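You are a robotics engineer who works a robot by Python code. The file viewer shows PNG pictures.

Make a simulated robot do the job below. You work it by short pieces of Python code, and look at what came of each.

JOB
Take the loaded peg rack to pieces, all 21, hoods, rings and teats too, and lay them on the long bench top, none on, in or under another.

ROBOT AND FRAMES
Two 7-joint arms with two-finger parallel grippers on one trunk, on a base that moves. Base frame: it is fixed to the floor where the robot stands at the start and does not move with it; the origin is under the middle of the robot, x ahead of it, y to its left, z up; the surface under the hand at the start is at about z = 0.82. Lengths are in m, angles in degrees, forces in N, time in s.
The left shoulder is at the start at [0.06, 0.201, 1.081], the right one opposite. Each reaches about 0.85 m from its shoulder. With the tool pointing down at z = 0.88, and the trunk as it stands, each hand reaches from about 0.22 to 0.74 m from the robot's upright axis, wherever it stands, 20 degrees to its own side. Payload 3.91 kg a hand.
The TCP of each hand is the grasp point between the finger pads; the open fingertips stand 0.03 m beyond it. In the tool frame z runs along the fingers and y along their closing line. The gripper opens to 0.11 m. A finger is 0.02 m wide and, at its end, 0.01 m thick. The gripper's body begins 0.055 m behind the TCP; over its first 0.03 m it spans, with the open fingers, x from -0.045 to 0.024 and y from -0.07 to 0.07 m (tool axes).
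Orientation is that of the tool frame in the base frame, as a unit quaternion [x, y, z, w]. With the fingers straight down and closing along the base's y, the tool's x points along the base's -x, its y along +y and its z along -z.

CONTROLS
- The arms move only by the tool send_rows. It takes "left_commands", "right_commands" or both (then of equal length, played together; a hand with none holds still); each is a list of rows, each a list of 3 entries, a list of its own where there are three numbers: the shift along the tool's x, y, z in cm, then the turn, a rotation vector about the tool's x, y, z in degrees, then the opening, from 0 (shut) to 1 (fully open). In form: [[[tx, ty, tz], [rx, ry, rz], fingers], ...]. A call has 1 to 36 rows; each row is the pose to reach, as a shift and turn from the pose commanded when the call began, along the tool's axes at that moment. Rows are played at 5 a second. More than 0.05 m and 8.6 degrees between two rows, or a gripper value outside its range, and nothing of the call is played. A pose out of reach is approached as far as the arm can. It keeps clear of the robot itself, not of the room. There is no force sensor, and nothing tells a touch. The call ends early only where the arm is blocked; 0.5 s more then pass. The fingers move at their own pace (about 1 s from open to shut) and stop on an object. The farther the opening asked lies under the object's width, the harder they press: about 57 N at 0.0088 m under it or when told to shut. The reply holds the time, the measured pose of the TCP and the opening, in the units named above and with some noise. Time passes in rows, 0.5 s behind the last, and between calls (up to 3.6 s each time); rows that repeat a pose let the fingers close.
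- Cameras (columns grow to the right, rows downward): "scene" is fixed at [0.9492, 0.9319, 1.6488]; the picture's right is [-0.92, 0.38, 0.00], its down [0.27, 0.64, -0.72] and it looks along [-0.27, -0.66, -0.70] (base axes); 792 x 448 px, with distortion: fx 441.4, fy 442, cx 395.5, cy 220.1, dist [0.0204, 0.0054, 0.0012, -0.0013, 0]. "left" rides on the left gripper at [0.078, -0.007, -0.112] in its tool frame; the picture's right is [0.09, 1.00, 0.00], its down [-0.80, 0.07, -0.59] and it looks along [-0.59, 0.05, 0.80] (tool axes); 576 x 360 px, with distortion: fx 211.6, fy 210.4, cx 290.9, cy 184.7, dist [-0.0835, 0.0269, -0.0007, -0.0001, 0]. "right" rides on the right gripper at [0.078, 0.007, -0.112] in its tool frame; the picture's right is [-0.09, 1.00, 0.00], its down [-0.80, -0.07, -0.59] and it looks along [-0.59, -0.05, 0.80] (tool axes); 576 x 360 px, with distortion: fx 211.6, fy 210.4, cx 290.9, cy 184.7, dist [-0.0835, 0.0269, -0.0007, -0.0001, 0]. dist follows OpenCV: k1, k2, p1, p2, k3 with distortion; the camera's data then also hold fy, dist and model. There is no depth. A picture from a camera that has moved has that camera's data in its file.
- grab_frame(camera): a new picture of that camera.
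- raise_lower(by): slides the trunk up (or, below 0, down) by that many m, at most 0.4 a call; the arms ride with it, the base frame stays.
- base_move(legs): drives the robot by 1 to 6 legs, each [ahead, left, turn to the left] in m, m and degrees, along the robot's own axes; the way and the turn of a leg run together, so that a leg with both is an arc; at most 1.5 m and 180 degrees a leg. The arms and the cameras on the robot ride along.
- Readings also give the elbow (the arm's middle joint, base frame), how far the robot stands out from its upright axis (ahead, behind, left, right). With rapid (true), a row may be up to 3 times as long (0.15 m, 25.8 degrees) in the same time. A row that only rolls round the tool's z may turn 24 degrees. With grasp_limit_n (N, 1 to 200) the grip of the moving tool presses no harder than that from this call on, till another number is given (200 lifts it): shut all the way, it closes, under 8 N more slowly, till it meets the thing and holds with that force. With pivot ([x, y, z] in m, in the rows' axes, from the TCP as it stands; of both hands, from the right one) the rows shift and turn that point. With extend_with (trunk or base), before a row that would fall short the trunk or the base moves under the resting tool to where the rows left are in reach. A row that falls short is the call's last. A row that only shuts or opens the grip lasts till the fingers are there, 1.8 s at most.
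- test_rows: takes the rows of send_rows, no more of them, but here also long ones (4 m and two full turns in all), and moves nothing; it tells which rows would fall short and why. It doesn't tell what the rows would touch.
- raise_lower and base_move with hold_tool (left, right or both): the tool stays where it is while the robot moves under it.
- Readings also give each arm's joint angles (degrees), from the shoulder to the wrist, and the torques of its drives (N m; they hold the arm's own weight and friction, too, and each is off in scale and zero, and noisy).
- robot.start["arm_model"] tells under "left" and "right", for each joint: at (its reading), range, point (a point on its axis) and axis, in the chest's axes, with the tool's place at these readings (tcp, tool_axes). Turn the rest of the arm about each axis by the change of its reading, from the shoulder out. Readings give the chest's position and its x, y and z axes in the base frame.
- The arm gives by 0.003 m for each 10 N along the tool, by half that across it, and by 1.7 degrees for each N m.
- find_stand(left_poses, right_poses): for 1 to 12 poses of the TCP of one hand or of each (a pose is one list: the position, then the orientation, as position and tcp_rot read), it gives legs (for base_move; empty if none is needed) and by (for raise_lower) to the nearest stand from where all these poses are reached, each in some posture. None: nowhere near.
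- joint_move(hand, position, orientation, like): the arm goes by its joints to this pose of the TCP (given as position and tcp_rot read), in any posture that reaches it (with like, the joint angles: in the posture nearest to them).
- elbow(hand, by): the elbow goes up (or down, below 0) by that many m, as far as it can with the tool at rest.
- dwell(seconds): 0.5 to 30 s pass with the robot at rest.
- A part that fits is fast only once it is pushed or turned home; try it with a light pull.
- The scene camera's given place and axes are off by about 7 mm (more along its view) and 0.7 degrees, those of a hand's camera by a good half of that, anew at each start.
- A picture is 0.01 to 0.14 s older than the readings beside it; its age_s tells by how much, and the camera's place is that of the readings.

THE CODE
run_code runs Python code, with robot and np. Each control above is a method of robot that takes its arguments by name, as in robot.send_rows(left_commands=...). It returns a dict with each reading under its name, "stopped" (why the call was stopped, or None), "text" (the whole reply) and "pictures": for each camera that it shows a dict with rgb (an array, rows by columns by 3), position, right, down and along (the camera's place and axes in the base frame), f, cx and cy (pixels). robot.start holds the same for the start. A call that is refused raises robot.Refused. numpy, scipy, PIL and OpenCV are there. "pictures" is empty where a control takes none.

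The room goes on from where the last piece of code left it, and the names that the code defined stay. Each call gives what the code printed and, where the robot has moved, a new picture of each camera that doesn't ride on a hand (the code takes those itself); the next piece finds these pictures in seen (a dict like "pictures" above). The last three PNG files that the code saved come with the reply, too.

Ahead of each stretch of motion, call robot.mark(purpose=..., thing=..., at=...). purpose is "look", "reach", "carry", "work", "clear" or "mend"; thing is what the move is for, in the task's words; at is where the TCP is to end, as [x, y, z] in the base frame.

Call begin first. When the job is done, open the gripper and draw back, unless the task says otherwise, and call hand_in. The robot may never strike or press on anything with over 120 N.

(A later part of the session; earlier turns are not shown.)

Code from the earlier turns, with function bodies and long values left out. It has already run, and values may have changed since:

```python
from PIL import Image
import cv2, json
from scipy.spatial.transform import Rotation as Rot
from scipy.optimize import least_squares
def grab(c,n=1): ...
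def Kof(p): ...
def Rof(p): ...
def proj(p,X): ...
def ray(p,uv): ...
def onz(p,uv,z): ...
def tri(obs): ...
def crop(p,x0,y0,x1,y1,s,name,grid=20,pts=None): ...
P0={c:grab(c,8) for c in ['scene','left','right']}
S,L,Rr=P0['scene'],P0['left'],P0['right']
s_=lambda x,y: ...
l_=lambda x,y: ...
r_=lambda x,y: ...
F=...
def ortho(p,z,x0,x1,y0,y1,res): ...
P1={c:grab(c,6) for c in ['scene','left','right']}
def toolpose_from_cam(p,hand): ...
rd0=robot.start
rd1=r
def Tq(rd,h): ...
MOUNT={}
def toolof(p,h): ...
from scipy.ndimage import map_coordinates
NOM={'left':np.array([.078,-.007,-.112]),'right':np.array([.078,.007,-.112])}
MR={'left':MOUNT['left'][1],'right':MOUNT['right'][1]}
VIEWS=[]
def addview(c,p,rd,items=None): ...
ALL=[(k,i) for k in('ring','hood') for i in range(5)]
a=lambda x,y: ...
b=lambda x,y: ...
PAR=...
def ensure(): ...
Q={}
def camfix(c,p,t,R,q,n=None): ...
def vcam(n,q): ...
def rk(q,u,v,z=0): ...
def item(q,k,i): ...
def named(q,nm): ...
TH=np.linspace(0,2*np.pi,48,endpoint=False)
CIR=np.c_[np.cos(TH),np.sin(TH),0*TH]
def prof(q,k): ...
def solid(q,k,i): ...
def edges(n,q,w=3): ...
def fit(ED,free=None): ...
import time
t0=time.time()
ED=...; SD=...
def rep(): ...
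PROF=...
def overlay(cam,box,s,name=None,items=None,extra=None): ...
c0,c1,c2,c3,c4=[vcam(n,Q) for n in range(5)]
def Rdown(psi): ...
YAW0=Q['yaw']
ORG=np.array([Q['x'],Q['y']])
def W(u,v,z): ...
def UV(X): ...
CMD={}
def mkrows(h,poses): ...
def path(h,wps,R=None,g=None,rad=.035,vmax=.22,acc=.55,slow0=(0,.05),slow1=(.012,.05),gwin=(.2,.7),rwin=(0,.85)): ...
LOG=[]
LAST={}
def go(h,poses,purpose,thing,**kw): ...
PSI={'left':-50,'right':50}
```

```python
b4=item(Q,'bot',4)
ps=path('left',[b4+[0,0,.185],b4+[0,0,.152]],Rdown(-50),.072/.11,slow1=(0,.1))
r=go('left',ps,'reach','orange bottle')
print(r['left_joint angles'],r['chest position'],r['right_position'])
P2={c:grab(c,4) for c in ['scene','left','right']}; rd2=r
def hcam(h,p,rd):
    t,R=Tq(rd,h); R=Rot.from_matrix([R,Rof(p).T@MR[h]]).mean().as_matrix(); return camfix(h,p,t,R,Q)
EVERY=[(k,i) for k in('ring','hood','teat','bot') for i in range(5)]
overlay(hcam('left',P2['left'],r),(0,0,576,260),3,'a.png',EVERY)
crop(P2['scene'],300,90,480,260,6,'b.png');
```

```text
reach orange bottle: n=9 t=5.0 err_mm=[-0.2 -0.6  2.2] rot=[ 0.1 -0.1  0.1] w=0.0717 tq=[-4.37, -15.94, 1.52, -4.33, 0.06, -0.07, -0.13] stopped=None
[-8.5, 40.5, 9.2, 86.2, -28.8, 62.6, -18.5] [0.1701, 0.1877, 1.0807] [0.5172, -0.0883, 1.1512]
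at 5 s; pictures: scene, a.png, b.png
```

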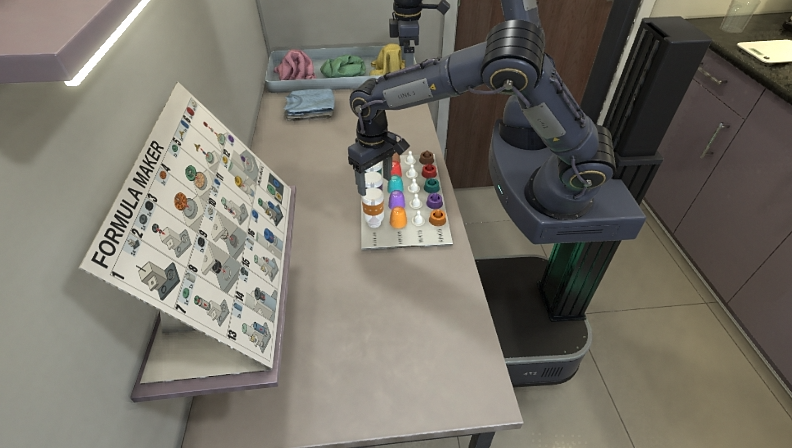

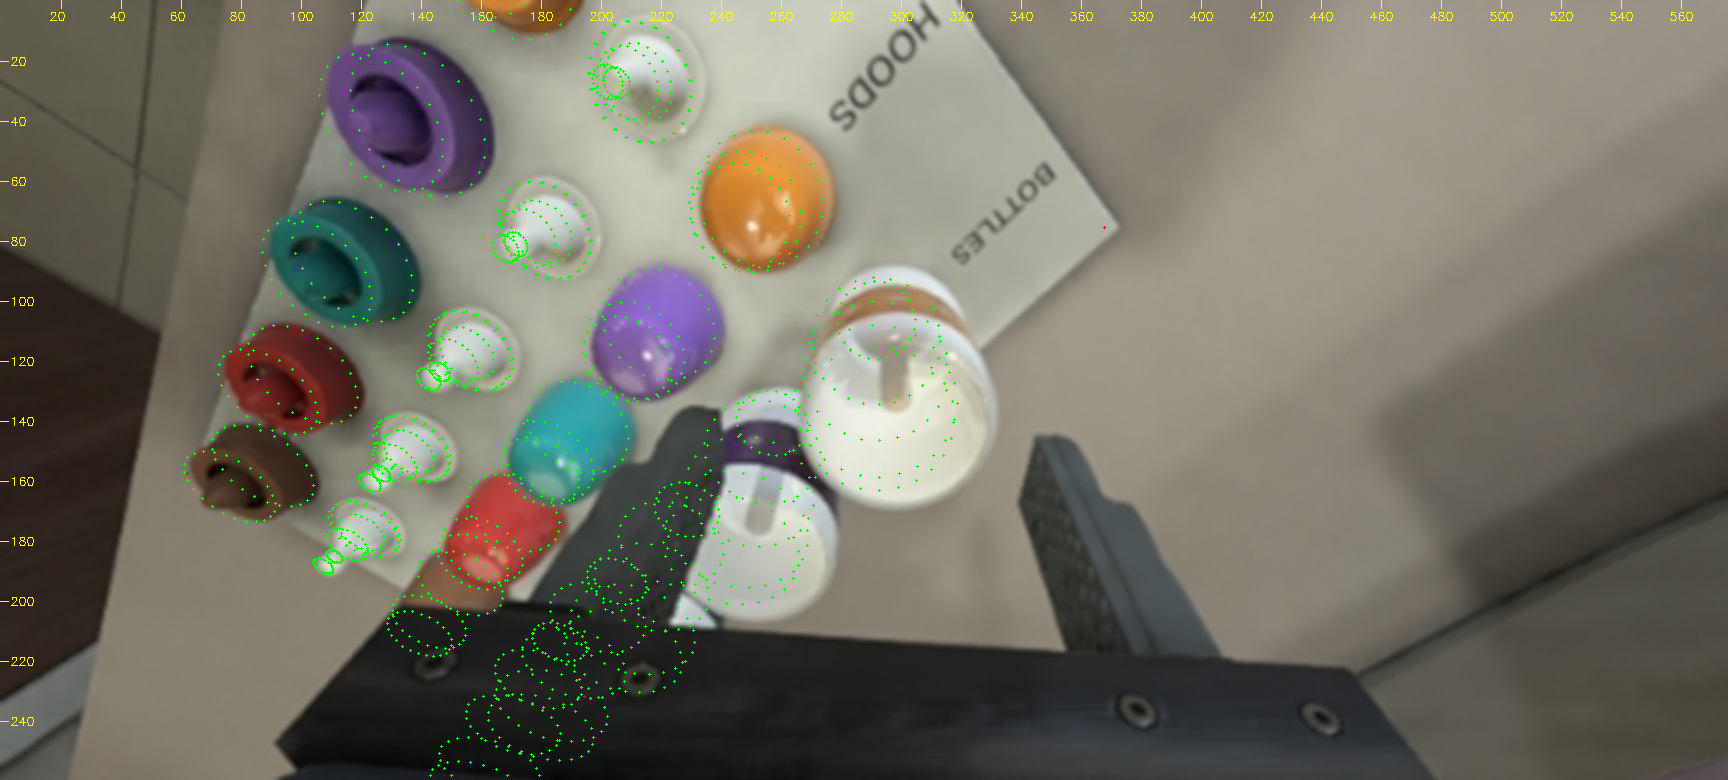

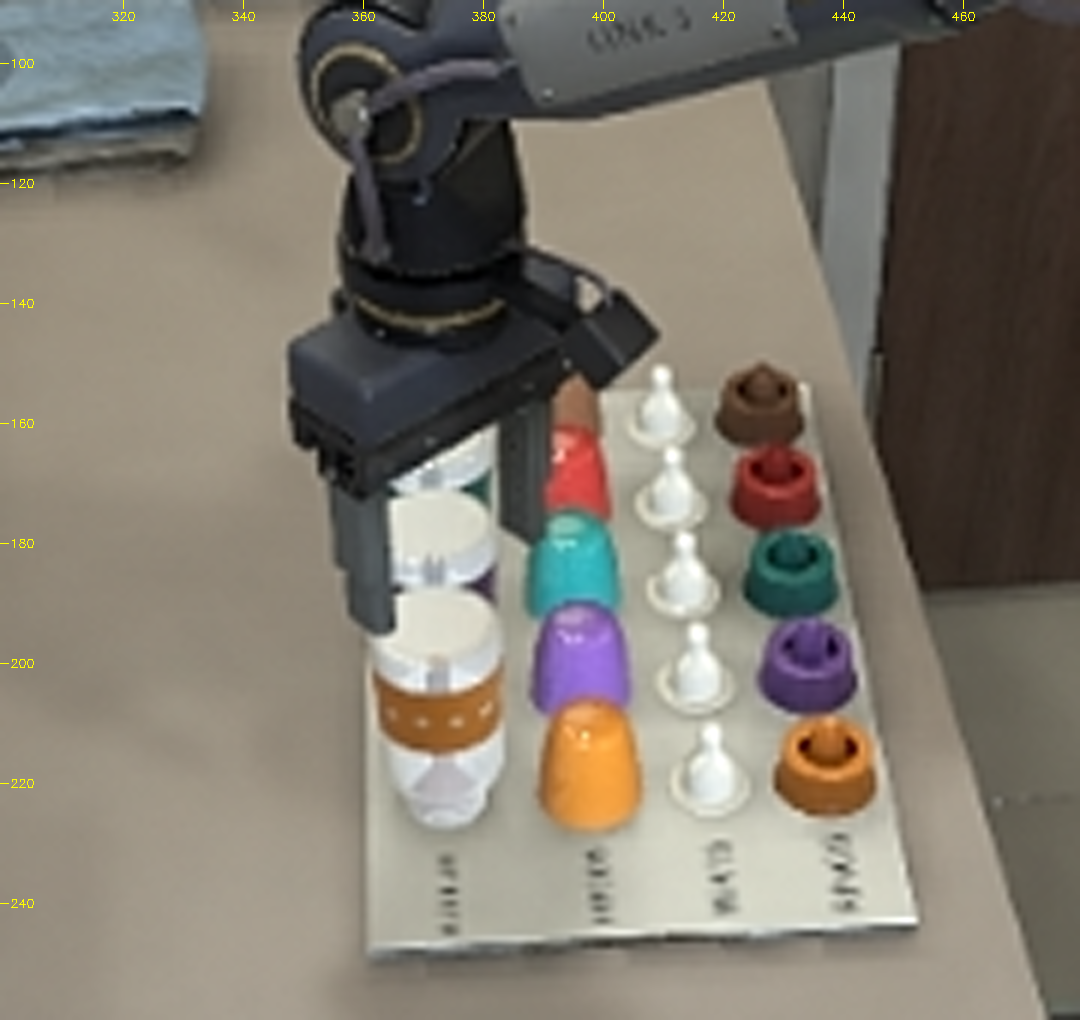

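```python
v=addview('left',P2['left'],rd2,[('ring',i) for i in range(5)]+[('hood',i) for i in (2,3,4)])
a=lambda x,y:np.array([x/3-.5,y/3-.5])
v['pts']={'C':a(1119,227),'teat0tip':a(324,566),'teat1tip':a(372,482),'teat2tip':a(435,378),'teat3tip':a(513,246)}
ensure()
# fingers: pairs of mirror corners, must be symmetric about the tool's y=0 plane
FING={'left':[((212.3,134.0),(370.7,147.3)),((215.5,157.8),(363.5,169.3)),((239.5,136.2),(344.8,144.8))],
      'right':[((210.3,146.2),(369.2,131.8)),((217.8,168.3),(366.5,156.5))]}
def fingres(q):
    o=[]
    for h,l in FING.items():
        cam=camfix(h,P1[h],np.zeros(3),np.eye(3),q)
        for pr in l:
            X=onz(cam,pr,.029); o.append(X[:,1].mean()/.0005)
    return np.array(o)
def fit(ED,free=None):
    keys=[k for k in PAR if free is None or free(k)]; mu=np.array([PAR[k][0] for k in keys]); sd=np.array([PAR[k][1] for k in keys])
    def res(x,split=False):
        q=dict(Q); q.update(zip(keys,mu+x*sd)); R=[]; R2=[]; SO={}
        for n,v in enumerate(VIEWS):
            if n not in ED: continue
            cam=vcam(n,q)
            for k,i,E,N in ED[n]:
                if (k,i) not in SO: SO[k,i]=solid(q,k,i)
                uv=proj(cam,SO[k,i]); R.append(((N@uv.T).max(1)-(N*E).sum(1))/.8)
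            if v.get('pts'): R2.append(((proj(cam,[named(q,nm) for nm in v['pts']])-np.array(list(v['pts'].values())))/.6).ravel())
        R=np.concatenate(R) if R else np.zeros(0); R2=np.concatenate(R2) if R2 else np.zeros(0)
        if split: return R*.8,R2*.6
        rb=lambda e:np.sign(e)*np.sqrt(2*(np.sqrt(1+e*e)-1))
        return np.r_[rb(R),rb(R2),fingres(q),x]
    s=least_squares(res,(np.array([Q[k] for k in keys])-mu)/sd,max_nfev=7)
    Q.update(zip(keys,mu+s.x*sd)); C=np.linalg.inv(s.jac.T@s.jac); e,e2=res(s.x,True)
    print('edges',len(e),'med',np.median(np.abs(e)) if len(e) else 0,'pts rms',np.sqrt((e2**2).mean()) if len(e2) else 0)
    return dict(zip(keys,np.sqrt(np.diag(C))*sd))
ED[5]=[]; fit(ED)
ED[5]=edges(5,Q); SD=fit(ED); rep()
print({k:round(Q[k],4) for k in Q if k.startswith('V')}); print(fingres(Q)*.5)
for h,l in FING.items():
    cam=camfix(h,P1[h],np.zeros(3),np.eye(3),Q)
    for pr in l: print(h,onz(cam,pr,.03).round(4).tolist())
overlay(vcam(5,Q),(40,0,400,230),4,'a.png',EVERY);
print(item(Q,'bot',4),b4)
```

```text
edges 1259 med 0.1219247976083011 pts rms 0.4781875060648059
edges 1430 med 0.1280171459559405 pts rms 0.4977641258628616
x=0.5015(0.0010) y=0.0651(0.0006) yaw=-0.3175(0.0034) zb=0.8308(0.0032) pitch=0.0658(0.0002) vt=0.0513(0.0005) vh=0.1046(0.0005) vb=0.1665(0.0007) rr0=0.0229(0.0001) rr1=0.0192(0.0002) rh=0.0201(0.0004) hr0=0.0232(0.0001) hr1=0.0190(0.0003) hh1=0.0320(0.0014) hr2=0.0158(0.0004) hh2=0.0412(0.0008) tt=0.0334(0.0004) bt=0.0999(0.0006) u0=-0.1639(0.0007) u1=0.2188(0.0008) v0=-0.0275(0.0005) v1=0.2021(0.0009) scenet0=-0.0024(0.0043) scener0=0.0011(0.0031) scenet1=0.0007(0.0040) scener1=0.0123(0.0035) scenet2=-0.0012(0.0041) scener2=0.0087(0.0040) leftt0=0.0007(0.0005) leftr0=0.0036(0.0024) leftt1=0.0025(0.0019) leftr1=0.0059(0.0026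) leftt2=0.0067(0.0027) leftr2=0.0056(0.0028) rightt0=0.0005(0.0006) rightr0=0.0022(0.0035) rightt1=0.0024(0.0020) rightr1=0.0019(0.0028) rightt2=0.0066(0.0028) rightr2=-0.0061(0.0030)
{'V1t0': np.float64(0.0003), 'V1r0': np.float64(-0.0006), 'V1t1': np.float64(0.0004), 'V1r1': np.float64(-0.001), 'V1t2': np.float64(0.001), 'V1r2': np.float64(-0.0006), 'V2t0': np.float64(0.0004), 'V2r0': np.float64(-0.0008), 'V2t1': np.float64(-0.0006), 'V2r1': np.float64(-0.0001), 'V2t2': np.float64(-0.0001), 'V2r2': np.float64(-0.0005), 'V3t0': np.float64(0.0001), 'V3r0': np.float64(0.0007), 'V3t1': np.float64(-0.0002), 'V3r1': np.float64(0.0004), 'V3t2': np.float64(-0.0002), 'V3r2': np.float64(-0.0002), 'V4t0': np.float64(-0.0), 'V4r0': np.float64(0.0008), 'V4t1': np.float64(0.0004), 'V4r1': np.float64(-0.0002), 'V4t2': np.float64(0.0001), 'V4r2': np.float64(0.0003), 'V5t0': np.float64(-0.0008), 'V5r0': np.float64(0.0001), 'V5t1': np.float64(-0.0001), 'V5r1': np.float64(0.0004), 'V5t2': np.float64(-0.0008), 'V5r2': np.float64(0.0009)}
[-0.0874  0.025  -0.1539 -0.0954  0.0262]
left [[0.0088, -0.0567, 0.03], [0.009, 0.0566, 0.03]]
left [[-0.0105, -0.0567, 0.03], [-0.0101, 0.0568, 0.03]]
left [[0.0087, -0.0376, 0.03], [0.009, 0.0373, 0.03]]
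right [[0.0102, -0.0568, 0.03], [0.0106, 0.0565, 0.03]]
right [[-0.0089, -0.0569, 0.03], [-0.0091, 0.0568, 0.03]]
[0.701  0.1378 0.8308] [0.697  0.1388 0.8311]
at 5 s; pictures: a.png
```

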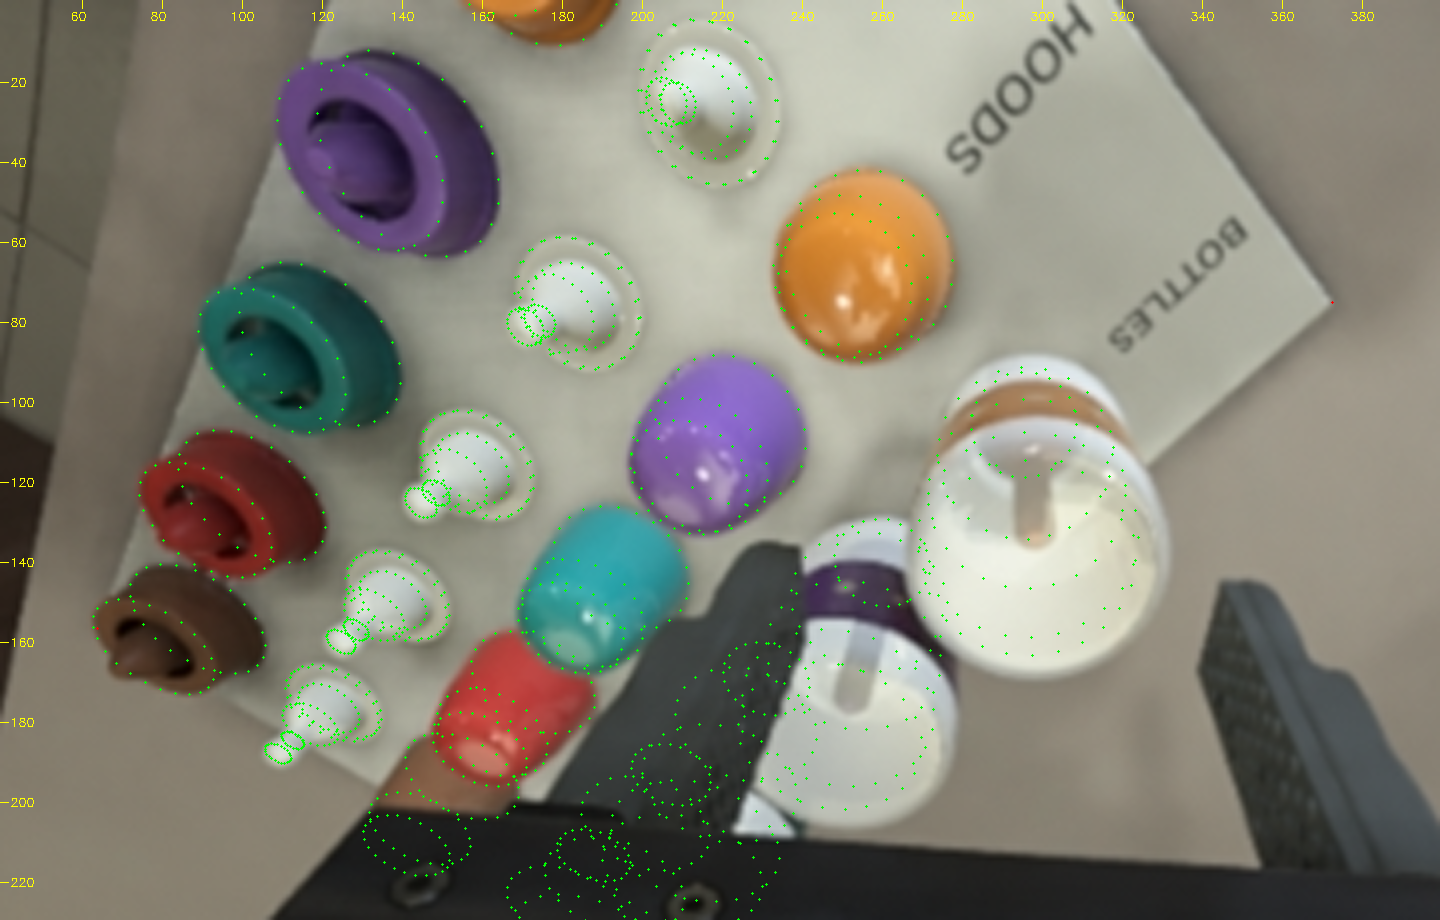

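```python
b4=item(Q,'bot',4); c5=vcam(5,Q)
zs=np.arange(.05,.105,.005); print(np.c_[zs,proj(c5,[b4+[0,0,z] for z in zs])])
def shut(poses,n=1): return poses+[(poses[-1][0],poses[-1][1],0.0)]*n
ps=path('left',[b4+[0,0,.125],b4+[0,0,.088]],rad=.02,slow1=(.005,.06))
r=go('left',shut(ps),'reach','orange bottle',grasp_limit_n=20)
P3={c:grab(c,3) for c in ['scene','left','right']}; rd3=r
overlay(hcam('left',P3['left'],r),(0,0,576,260),3,'a.png',EVERY);
```

```text
[[  0.05   296.0297 120.1927]
 [  0.055  296.0959 121.8981]
 [  0.06   296.1646 123.6719]
 [  0.065  296.2361 125.518 ]
 [  0.07   296.3105 127.4411]
 [  0.075  296.3879 129.4458]
 [  0.08   296.4685 131.5376]
 [  0.085  296.5526 133.7219]
 [  0.09   296.6403 136.0051]
 [  0.095  296.732  138.3938]
 [  0.1    296.8278 140.8955]]
reach orange bottle: n=5 t=7.9 err_mm=[-1.  -1.   0.6] rot=[ 0.  -0.2  0.1] w=0.0545 tq=[-4.83, -15.04, 1.11, -3.46, 0.05, -0.04, -0.14] stopped=None
at 8 s; pictures: scene, a.png
```

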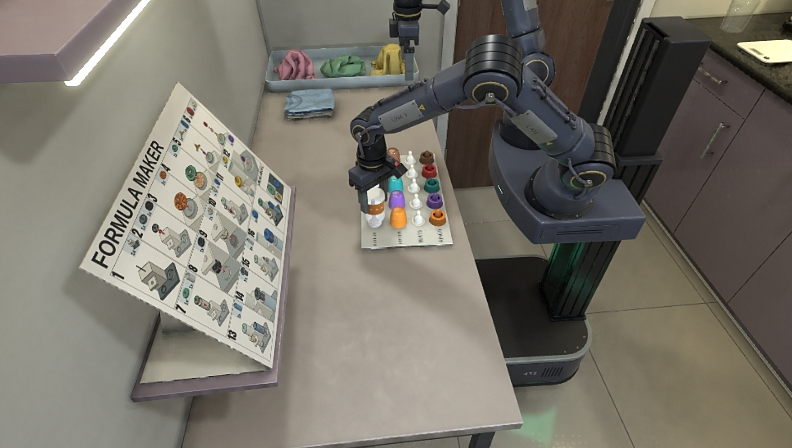

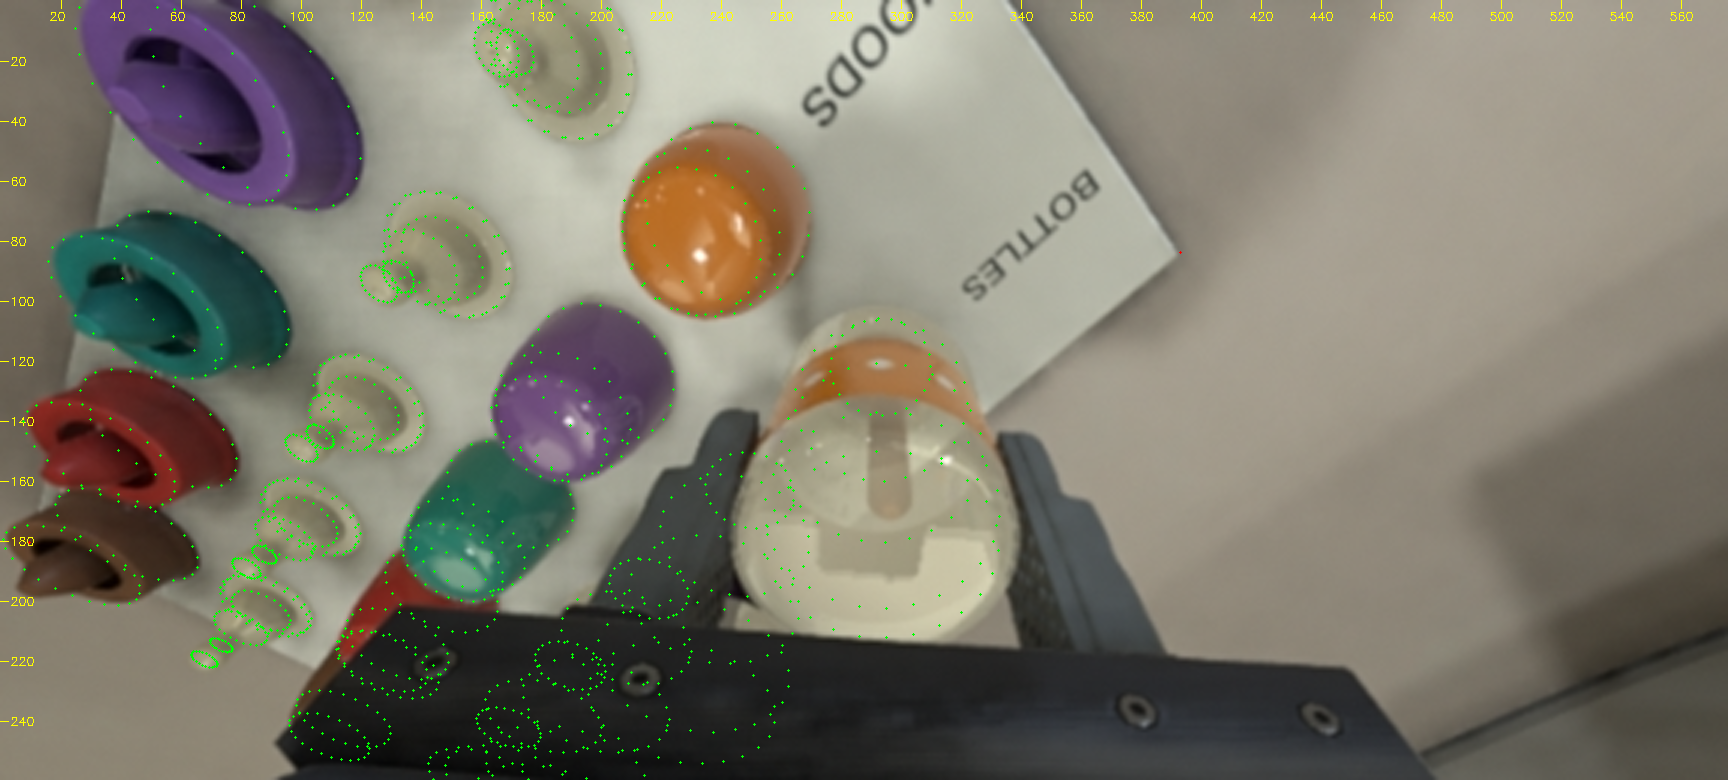

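```python
ps=path('left',[CMD['left']['t']+[0.0006,0.0008,.015]],vmax=.03)
r=go('left',ps,'work','orange bottle')
P4={c:grab(c,3) for c in ['scene','left','right']}; rd4=r
overlay(hcam('left',P4['left'],r),(0,0,576,260),3,'a.png',EVERY);
Image.fromarray(np.hstack([crop(P3['scene'],340,140,470,260,6,None),crop(P4['scene'],340,140,470,260,6,None)])).save('b.png')
```

```text
work orange bottle: n=3 t=8.9 err_mm=[-0.8 -0.2  1.2] rot=[ 0.  -0.2  0.1] w=0.0545 tq=[-4.56, -16.6, 1.15, -3.75, 0.02, -0.14, -0.09] stopped=None
at 9 s; pictures: scene, a.png, b.png
```

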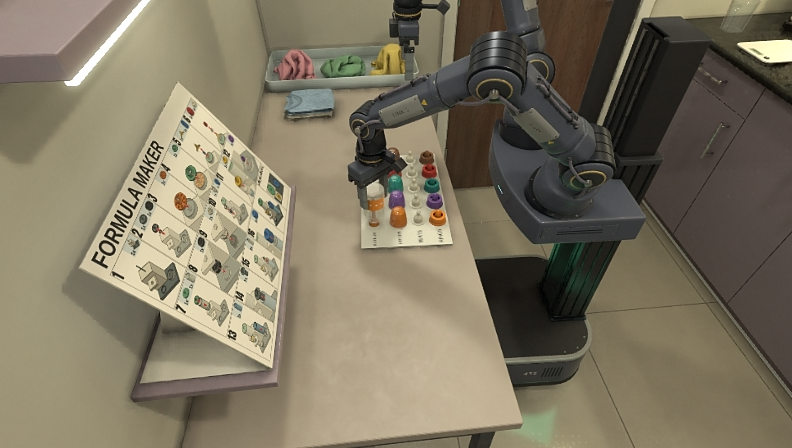

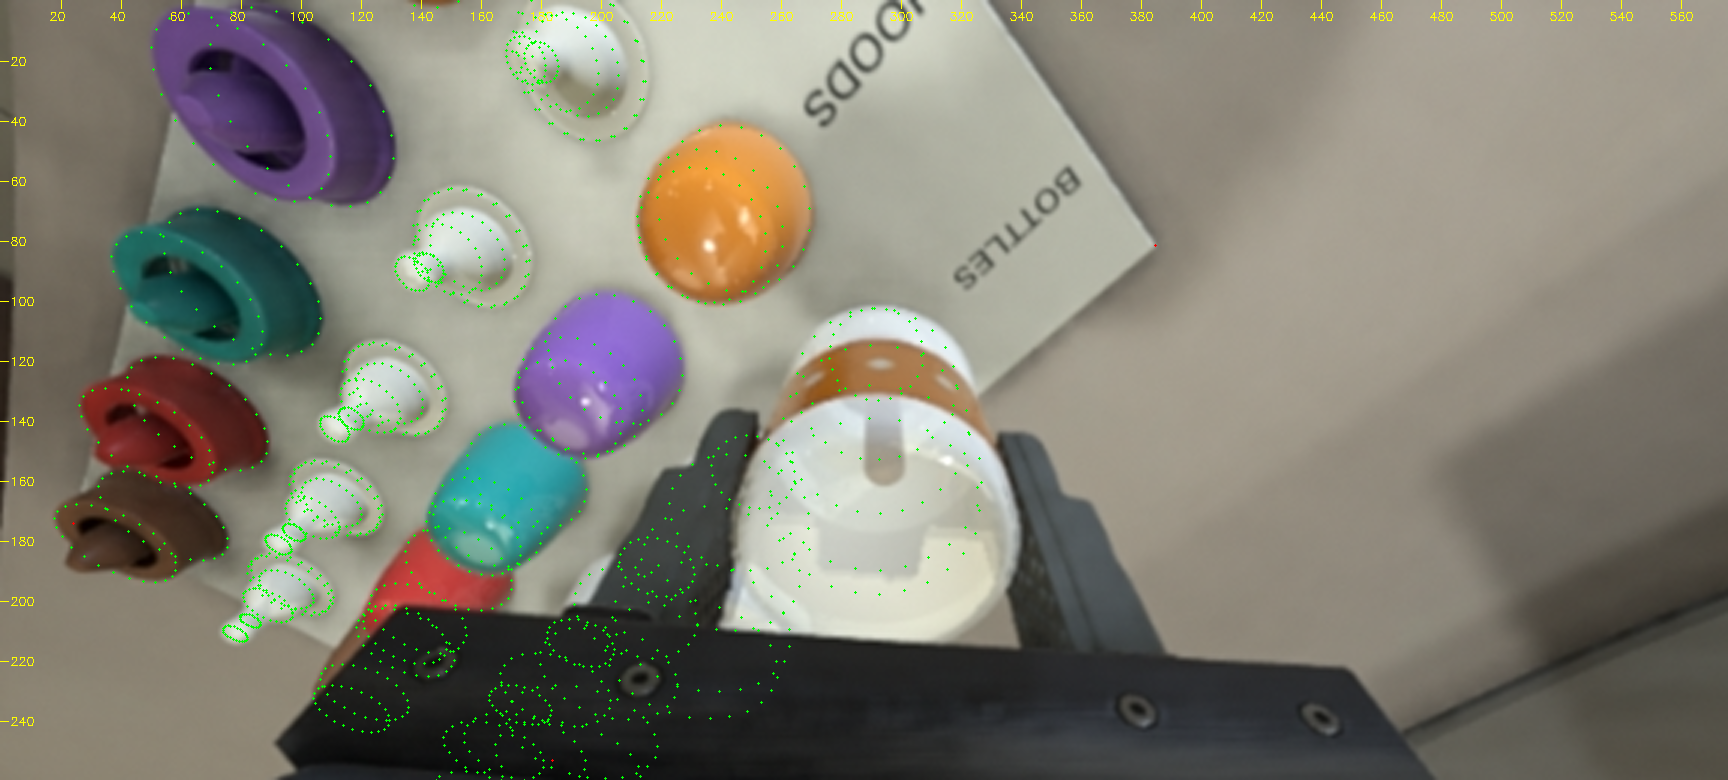

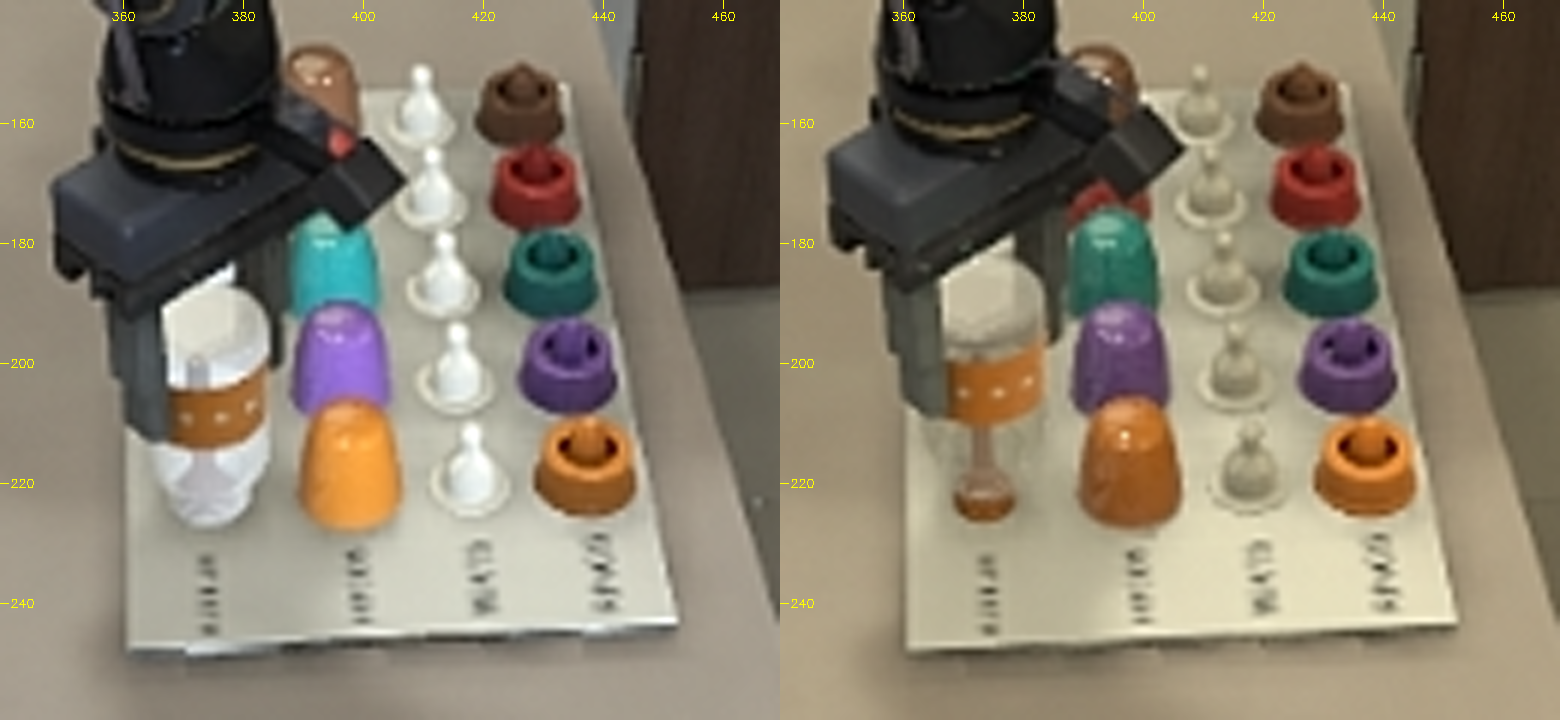

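```python
v=addview('left',P3['left'],rd3,[('ring',i) for i in range(4)]+[('hood',i) for i in (2,3,4)]); v['pts']={'C':a(1180,256)}
ensure(); ED[6]=edges(6,Q); SD=fit(ED); rep()
def lineedge(cam,A,B,n=60,w=5):
    g=cam['rgb'].astype(np.float32); out=[]
    for s in np.linspace(0,1,n):
        X=A+(B-A)*s; c=Rof(cam)@(X-cam['position'])
        if c[2]<=0 or np.hypot(c[0],c[1])>1.6*c[2]: continue
        p0,p1=proj(cam,[X,X+(B-A)*.001]); d=(p1-p0)/np.linalg.norm(p1-p0); nn=np.array([d[1],-d[0]])
        ts=np.arange(-w,w+.01,.25); ps=p0+ts[:,None]*nn
        if ps.min()<1 or ps[:,0].max()>g.shape[1]-2 or ps[:,1].max()>g.shape[0]-2: continue
        pr=np.stack([map_coordinates(g[...,c],[ps[:,1],ps[:,0]],order=1) for c in range(3)],1)
        gr=np.linalg.norm(np.gradient(pr,axis=0),axis=1); m=np.argmax(gr)
        if gr[m]<2.5 or m<4 or m>len(ts)-5: continue
        gg=np.clip(gr[m-4:m+5]-.3*gr[m],0,None); out.append(p0+nn*(gg@ts[m-4:m+5])/gg.sum())
    return np.array(out)
A_=np.array([.2635,-.4837,.824]);B_=np.array([.6167,.7206,.824])
obs=[(vcam(n,Q),lineedge(vcam(n,Q),A_,B_,150)) for n in range(7)]
def rs(x):
    o=[]
    for cam,E in obs:
        if len(E):
            X=onz(cam,E,x[2]); o.append((X[:,0]-(x[0]+x[1]*X[:,1]))*1000)
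    return o
s=least_squares(lambda x:np.concatenate(rs(x)),[.4,.29,.824],loss='soft_l1',x_scale=.01)
print(s.x,[(len(e),np.round(np.median(e),1)) for e in rs(s.x)],[UV(c['position']).round(2) for c,_ in obs])
print(tri([(vcam(0,Q),np.array([522.7,422.3])),(vcam(1,Q),np.array([730/4+299.5,477/4+59.5]))]))
g=P0['scene']['rgb'].astype(float).mean(2)
for x in (370,390,410,430,445): print(x,g[241:254,x-2:x+3].mean(1).round(0),proj(vcam(0,Q),[rk(Q,Q['u1'],0.1,0),rk(Q,Q['u1'],0.1,-.006)])[:,1])
```

```text
edges 1581 med 0.13372047385155383 pts rms 0.49925611645916795
x=0.5017(0.0009) y=0.0649(0.0006) yaw=-0.3172(0.0034) zb=0.8305(0.0031) pitch=0.0658(0.0002) vt=0.0513(0.0004) vh=0.1046(0.0005) vb=0.1665(0.0007) rr0=0.0230(0.0001) rr1=0.0191(0.0002) rh=0.0202(0.0003) hr0=0.0233(0.0001) hr1=0.0193(0.0003) hh1=0.0305(0.0014) hr2=0.0162(0.0003) hh2=0.0406(0.0007) tt=0.0334(0.0004) bt=0.0998(0.0006) u0=-0.1639(0.0007) u1=0.2183(0.0007) v0=-0.0276(0.0005) v1=0.2020(0.0008) scenet0=-0.0025(0.0043) scener0=0.0014(0.0031) scenet1=0.0005(0.0040) scener1=0.0125(0.0034) scenet2=-0.0009(0.0040) scener2=0.0090(0.0040) leftt0=0.0010(0.0004) leftr0=0.0029(0.0020) leftt1=0.0025(0.0018) leftr1=0.0073(0.0024) leftt2=0.0076(0.0026) leftr2=0.0071(0.0028) rightt0=0.0007(0.0006) rightr0=0.0021(0.0035) rightt1=0.0026(0.0020) rightr1=0.0026(0.0028) rightt2=0.0067(0.0027) rightr2=-0.0055(0.0030)
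[0.4045 0.3043 0.8182] [(105, np.float64(3.8)), (55, np.float64(0.8)), (54, np.float64(-1.1)), (7, np.float64(1.0)), (25, np.float64(-4.6))] [array([0.96, 0.16, 1.65]), array([ 0.12, -0.16,  1.22]), array([-0.25, -0.08,  1.26]), array([0.25, 0.03, 1.22]), array([-0.13, -0.  ,  1.26]), array([0.18, 0.12, 1.09]), array([0.18, 0.12, 1.03])]
(array([0.62  , 0.7156, 0.8199]), [array([-0.5, -0.1]), array([ 0.4, -0.2])])
370 [203. 205. 209. 208. 210. 213. 247.  99. 106. 125. 136. 141. 146.] [245.4565 247.07  ]
390 [211. 211. 210. 209. 212. 212. 103.  86. 108. 124. 132. 143. 153.] [245.4565 247.07  ]
410 [214. 214. 215. 224. 174.  63. 102. 115. 129. 134. 146. 151. 154.] [245.4565 247.07  ]
430 [214. 214. 218. 211. 128. 113. 120. 131. 137. 144. 155. 158. 159.] [245.4565 247.07  ]
445 [211. 217. 236. 125. 109. 114. 128. 134. 141. 151. 156. 157. 158.] [245.4565 247.07  ]
at 9 s; pictures: none, as the robot has not moved
```

```python
x=np.array([.4045,.3043,.822])
for it in range(3):
    A_=np.array([x[0]+x[1]*-.48,-.48,x[2]]);B_=np.array([x[0]+x[1]*.7,.7,x[2]])
    obs=[(vcam(n,Q),lineedge(vcam(n,Q),A_,B_,200,w=9 if it==0 else 5)) for n in range(7)]
    s=least_squares(lambda x:np.concatenate(rs(x)),x,loss='cauchy',x_scale=.01); x=s.x
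    print(x,[(len(e),float(np.round(np.median(e),1))) for e in rs(x)])
ims=[cv2.resize(crop(c,0,0,c['rgb'].shape[1],c['rgb'].shape[0],2,None,pts=E),(900,560)) for c,E in [obs[i] for i in (0,2,4,5)]]
Image.fromarray(np.vstack([np.hstack(ims[:2]),np.hstack(ims[2:])])).save('a.png')
```

```text
[0.4176 0.2812 0.8216] [(200, -0.0), (119, -0.2), (134, -0.1), (16, -23.8), (41, -15.1)]
[0.4176 0.2812 0.8211] [(184, -0.2), (140, -0.1), (151, 0.2), (63, 0.2), (98, 0.1)]
[0.4176 0.2812 0.8211] [(184, -0.2), (139, -0.1), (151, 0.2), (63, 0.2), (99, 0.1)]
at 9 s; pictures: a.png
```

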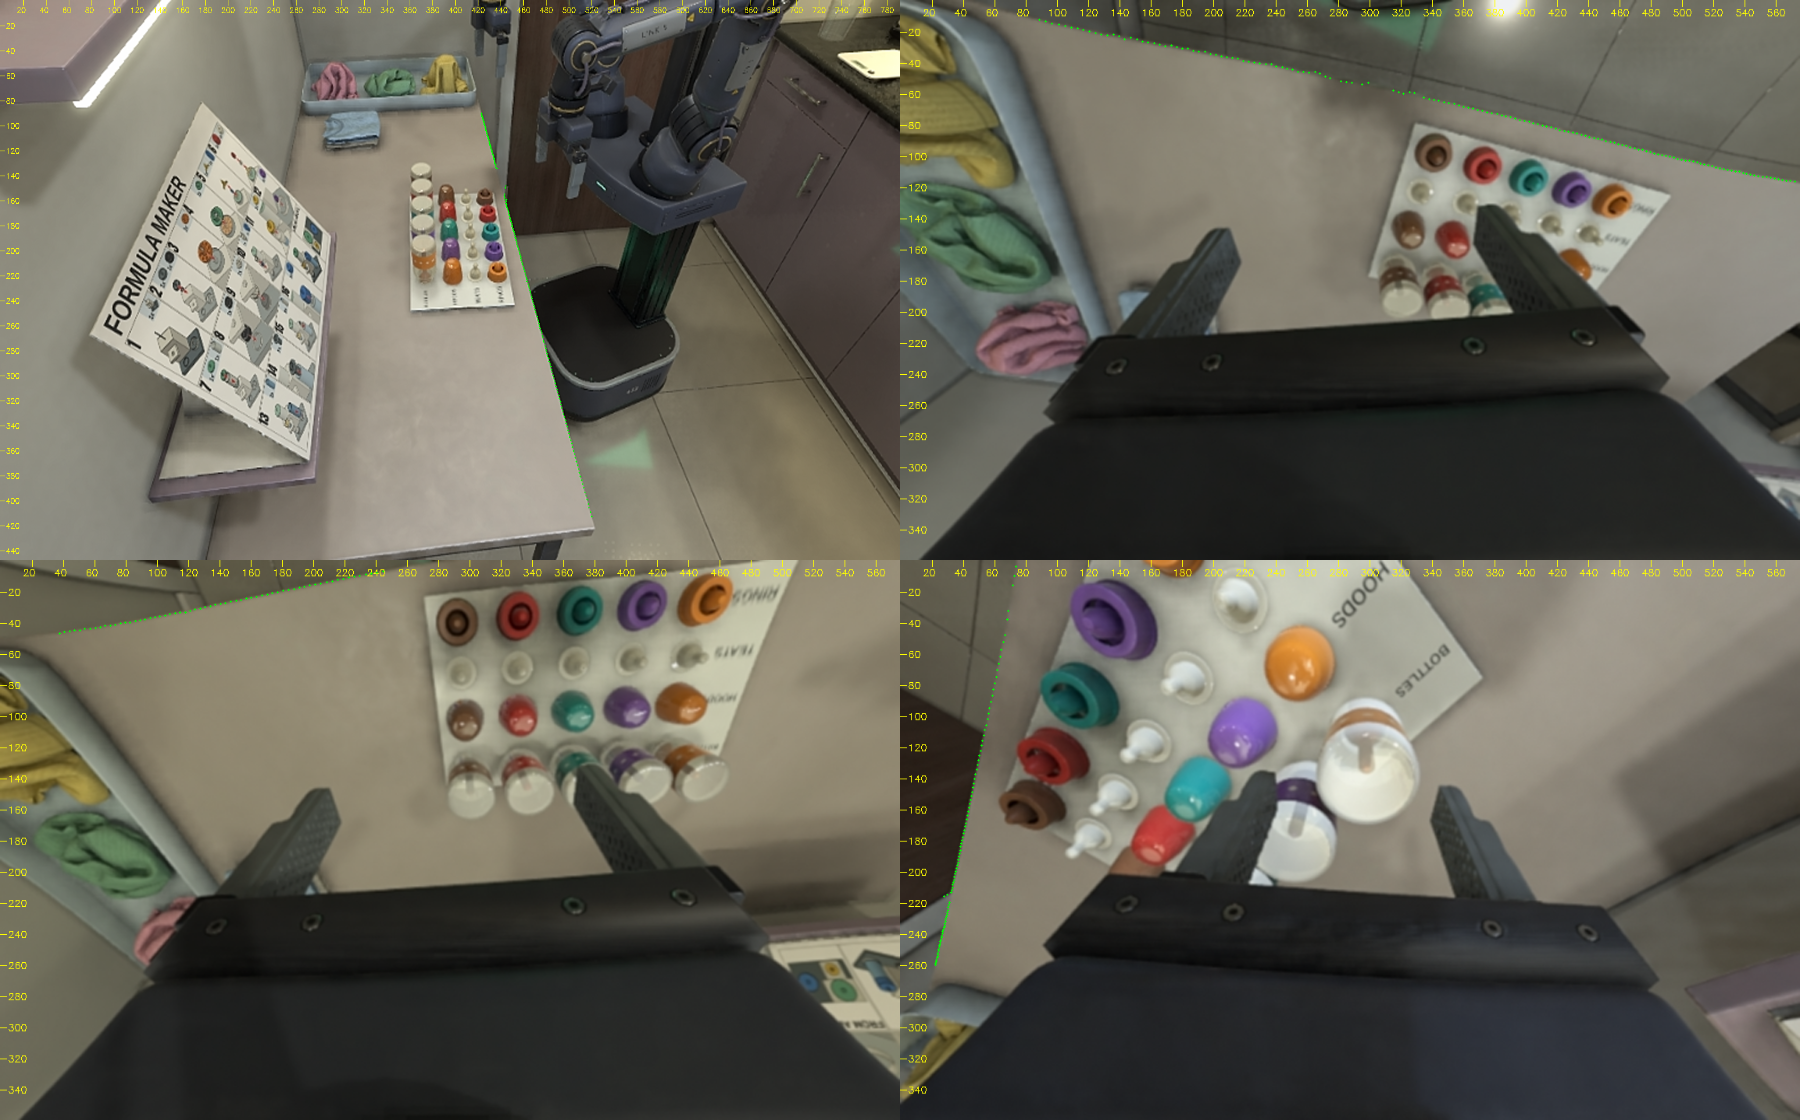

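```python
X,e=tri([(vcam(5,Q),np.array([503,276.4])),(vcam(0,Q),np.array([295.5,186.5]))]); 
YAW0=Q['yaw']; ORG=np.array([Q['x'],Q['y']]); print('shelf corner',UV(X),e)
assert UV(X)[0]>.18 and UV(X)[1]>.3
# book-keeping only: fold the mean reading offset into the commanded pose
CMD['left']['t']=CMD['left']['t']+np.array([-.0007,-.0006,.001])
ZG={'bot':Q['zb']+.089}; DZ=.0085
def carry(h,dst,zclear,thing,over=.022,**kw):
    t=CMD[h]['t']; top=zclear+over
    ps=path(h,[[t[0],t[1],top],[dst[0],dst[1],top],dst],rad=[(over,.05),(.05,min(.06,top-dst[2]-.015))],slow1=(.008,.035),**kw)
    return go(h,ps,'carry',thing)
r=carry('left',W(.12,.26,ZG['bot']-DZ),ZG['bot']+.095,'orange bottle')
P5={c:grab(c,2) for c in ['scene','left']}
crop(P5['left'],0,0,576,260,2,'a.png'); crop(P5['scene'],290,120,470,260,6,'b.png');
```

```text
shelf corner [0.1921 0.3372 1.0101] [array([0.2, 2.8]), array([0.4, 0.9])]
carry orange bottle: n=10 t=11.4 err_mm=[-1.3 -1.1  0.7] rot=[ 0.1 -0.1  0.1] w=0.0545 tq=[-5.02, -19.11, 0.74, -4.17, -0.04, -0.16, -0.14] stopped=None
at 11 s; pictures: scene, a.png, b.png
```

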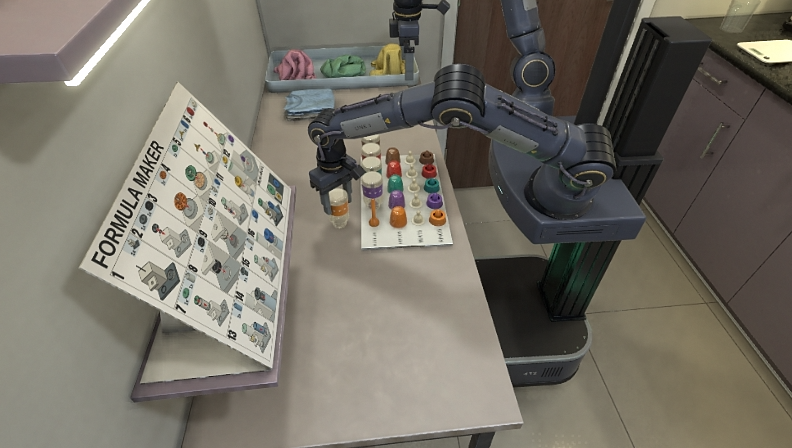

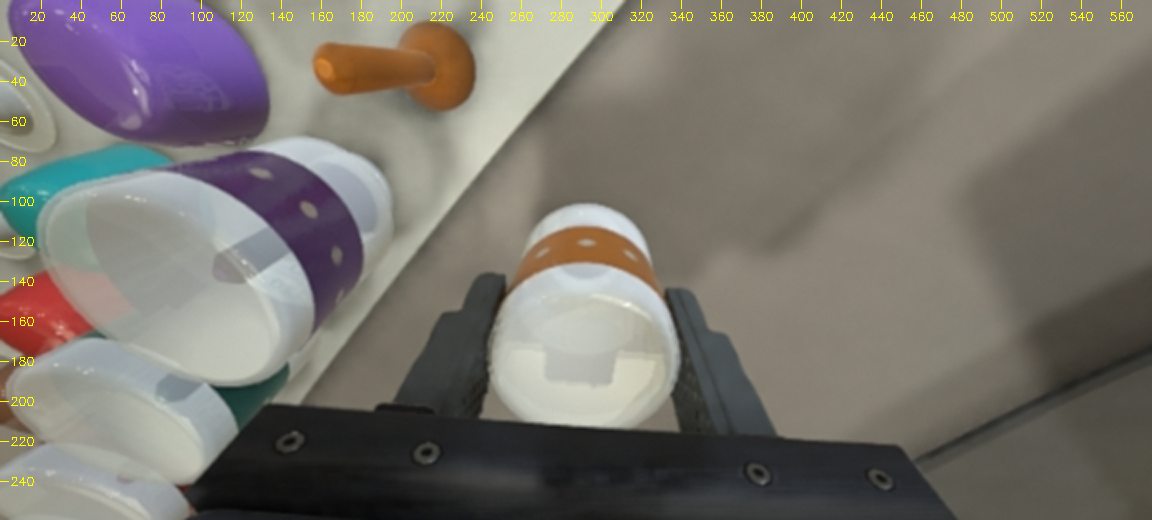

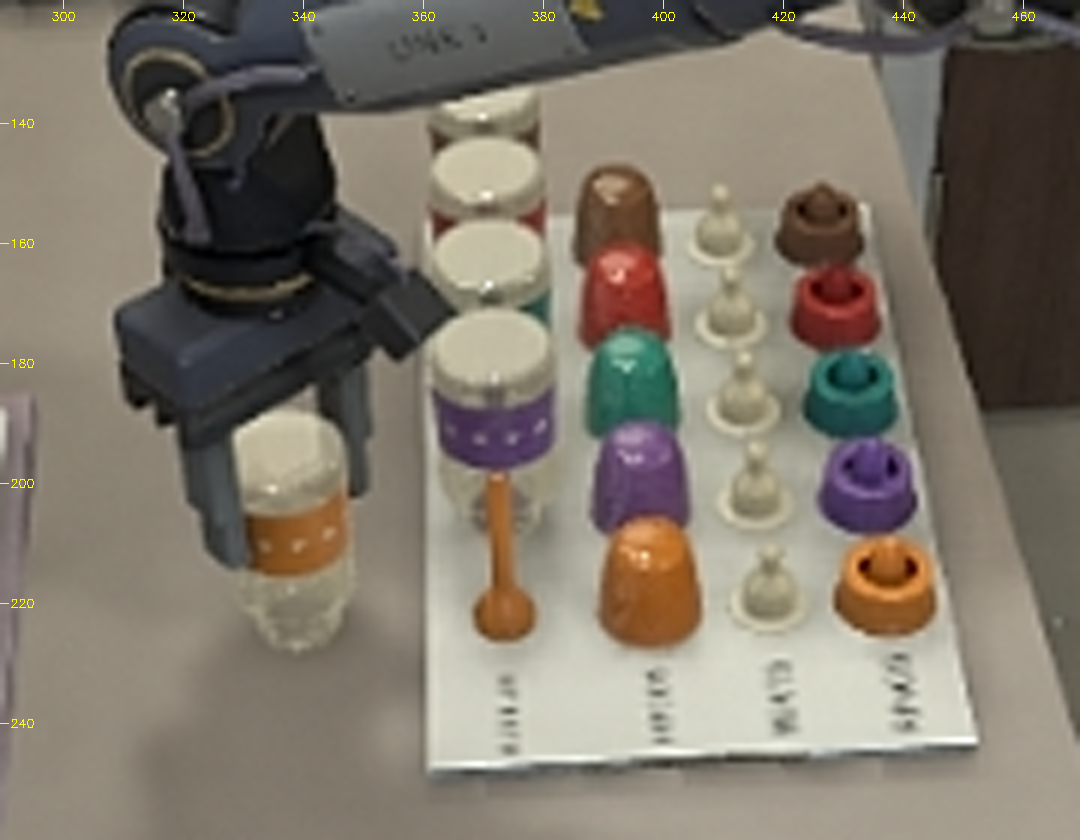

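```python
def letgo(h,w,thing):
    c=CMD[h]; return go(h,[(c['t'],c['R'],w/.11)],'clear',thing)
r=letgo('left',.072,'orange bottle')
P6={c:grab(c,2) for c in ['scene','left']}
Image.fromarray(np.hstack([crop(P5['left'],230,90,360,220,6,None,10),crop(P6['left'],230,90,360,220,6,None,10)])).save('a.png')
for p in (P5['left'],P6['left']): print(p['rgb'][96:136,292:295].astype(float).mean((1,2)).round(0))
```

```text
clear orange bottle: n=1 t=11.9 err_mm=[-2.7 -0.1 -0.3] rot=[0.2 0.  0.1] w=0.0722 tq=[-5.59, -20.94, 0.84, -4.16, -0.02, -0.22, -0.1] stopped=None
[103. 103. 103. 102. 100. 123. 177. 196. 211. 215. 217. 216. 215. 214. 210. 202. 181. 133. 105. 102. 102. 102. 104. 122. 152. 159. 142. 111.  99. 100.  99.
  99.  99.  99. 113. 154. 185. 192. 190. 190.]
[104. 105. 104. 104. 101. 119. 170. 194. 210. 218. 220. 220. 218. 218. 215. 211. 196. 143. 108. 103. 103. 103. 102. 113. 144. 154. 140. 112. 100. 100.  99.
 100. 100.  99. 102. 131. 178. 194. 194. 193.]
at 12 s; pictures: scene, a.png
```

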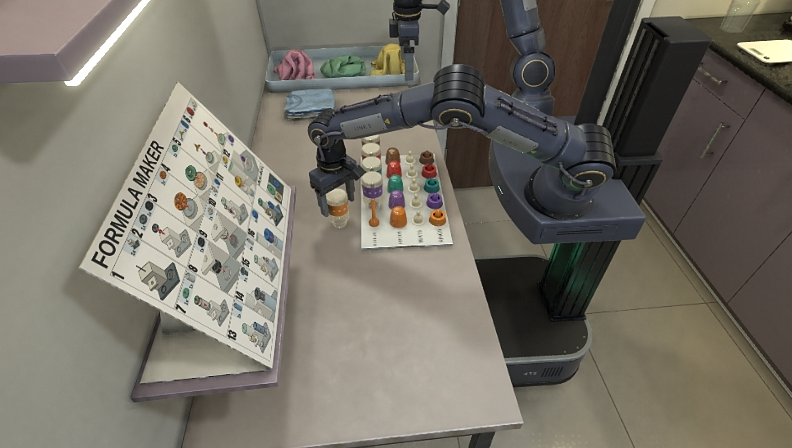

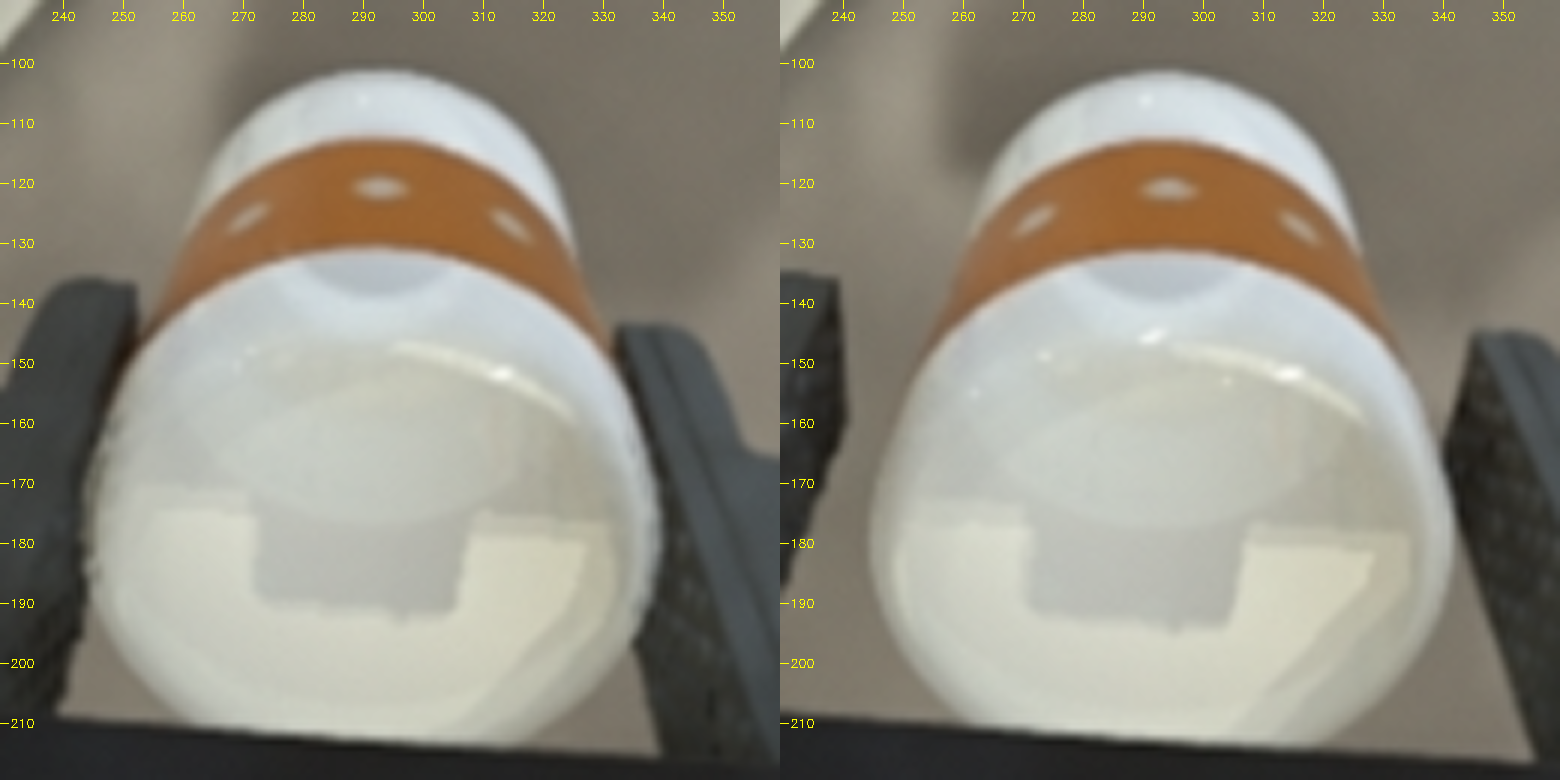

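```python
COL=['brown','red','teal','purple','orange']; KN={'bot':'bottle','hood':'hood','ring':'ring','teat':'teat'}
DZ=.008; PLACED={('bot',4):W(.12,.26,.8225)}; SH={}
def snap(tag,h,r):
    SH[tag]=dict(h=h,r=r,hand=grab(h,1),scene=grab('scene',1)); return SH[tag]
def reach(h,k,i,zclear,w,F_,zin=None,over=.018,close=True,psi=None,dst=None,gwin=(.3,.7)):
    t=CMD[h]['t']; X=item(Q,k,i).copy() if dst is None else np.array(dst,float)
    if dst is None: X[2]=ZG[k]
    zin=zclear if zin is None else zin
    ps=path(h,[[t[0],t[1],zclear+over],[X[0],X[1],zin+over],X],Rdown(PSI[h] if psi is None else psi),w/.11,rad=[(over,.05),(.05,over)],slow1=(.006,.06),gwin=gwin,rwin=(.25,.75))
    r=go(h,shut(ps) if close else ps,'reach',f'{COL[i]} {KN[k]}',grasp_limit_n=F_); snap((k,i,'grasp'),h,r); return r
r=reach('left','bot',3,.976,.072,20)
assert .05<r['left_gripper_width']<.058
dst=W(.04,.26,ZG['bot']-DZ)
r=carry('left',dst,ZG['bot']+.095,'purple bottle'); assert .05<r['left_gripper_width']<.058
r=letgo('left',.072,'purple bottle'); snap(('bot',3,'set'),'left',r); PLACED['bot',3]=dst
s=SH['bot',3,'grasp']; overlay(hcam('left',s['hand'],s['r']),(0,0,576,260),2,'a.png',EVERY)
crop(SH['bot',3,'set']['hand'],0,0,576,260,2,'b.png');
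```

```text
reach purple bottle: n=9 t=15.8 err_mm=[-0.7  0.2 -0.3] rot=[ 0.3 -0.2 -0.2] w=0.0547 tq=[-4.25, -17.0, 1.72, -4.07, 0.21, 0.01, -0.16] stopped=None
carry purple bottle: n=10 t=18.2 err_mm=[-0.1  0.1 -0.6] rot=[ 0.3 -0.  -0.2] w=0.0547 tq=[-4.54, -20.39, 0.62, -4.05, -0.13, -0.21, -0.21] stopped=None
clear purple bottle: n=1 t=19.0 err_mm=[-2.1 -0.3 -1.6] rot=[ 0.4 -0.  -0.2] w=0.0719 tq=[-5.12, -21.22, 0.77, -4.29, -0.03, -0.19, -0.19] stopped=None
at 19 s; pictures: scene, a.png, b.png
```

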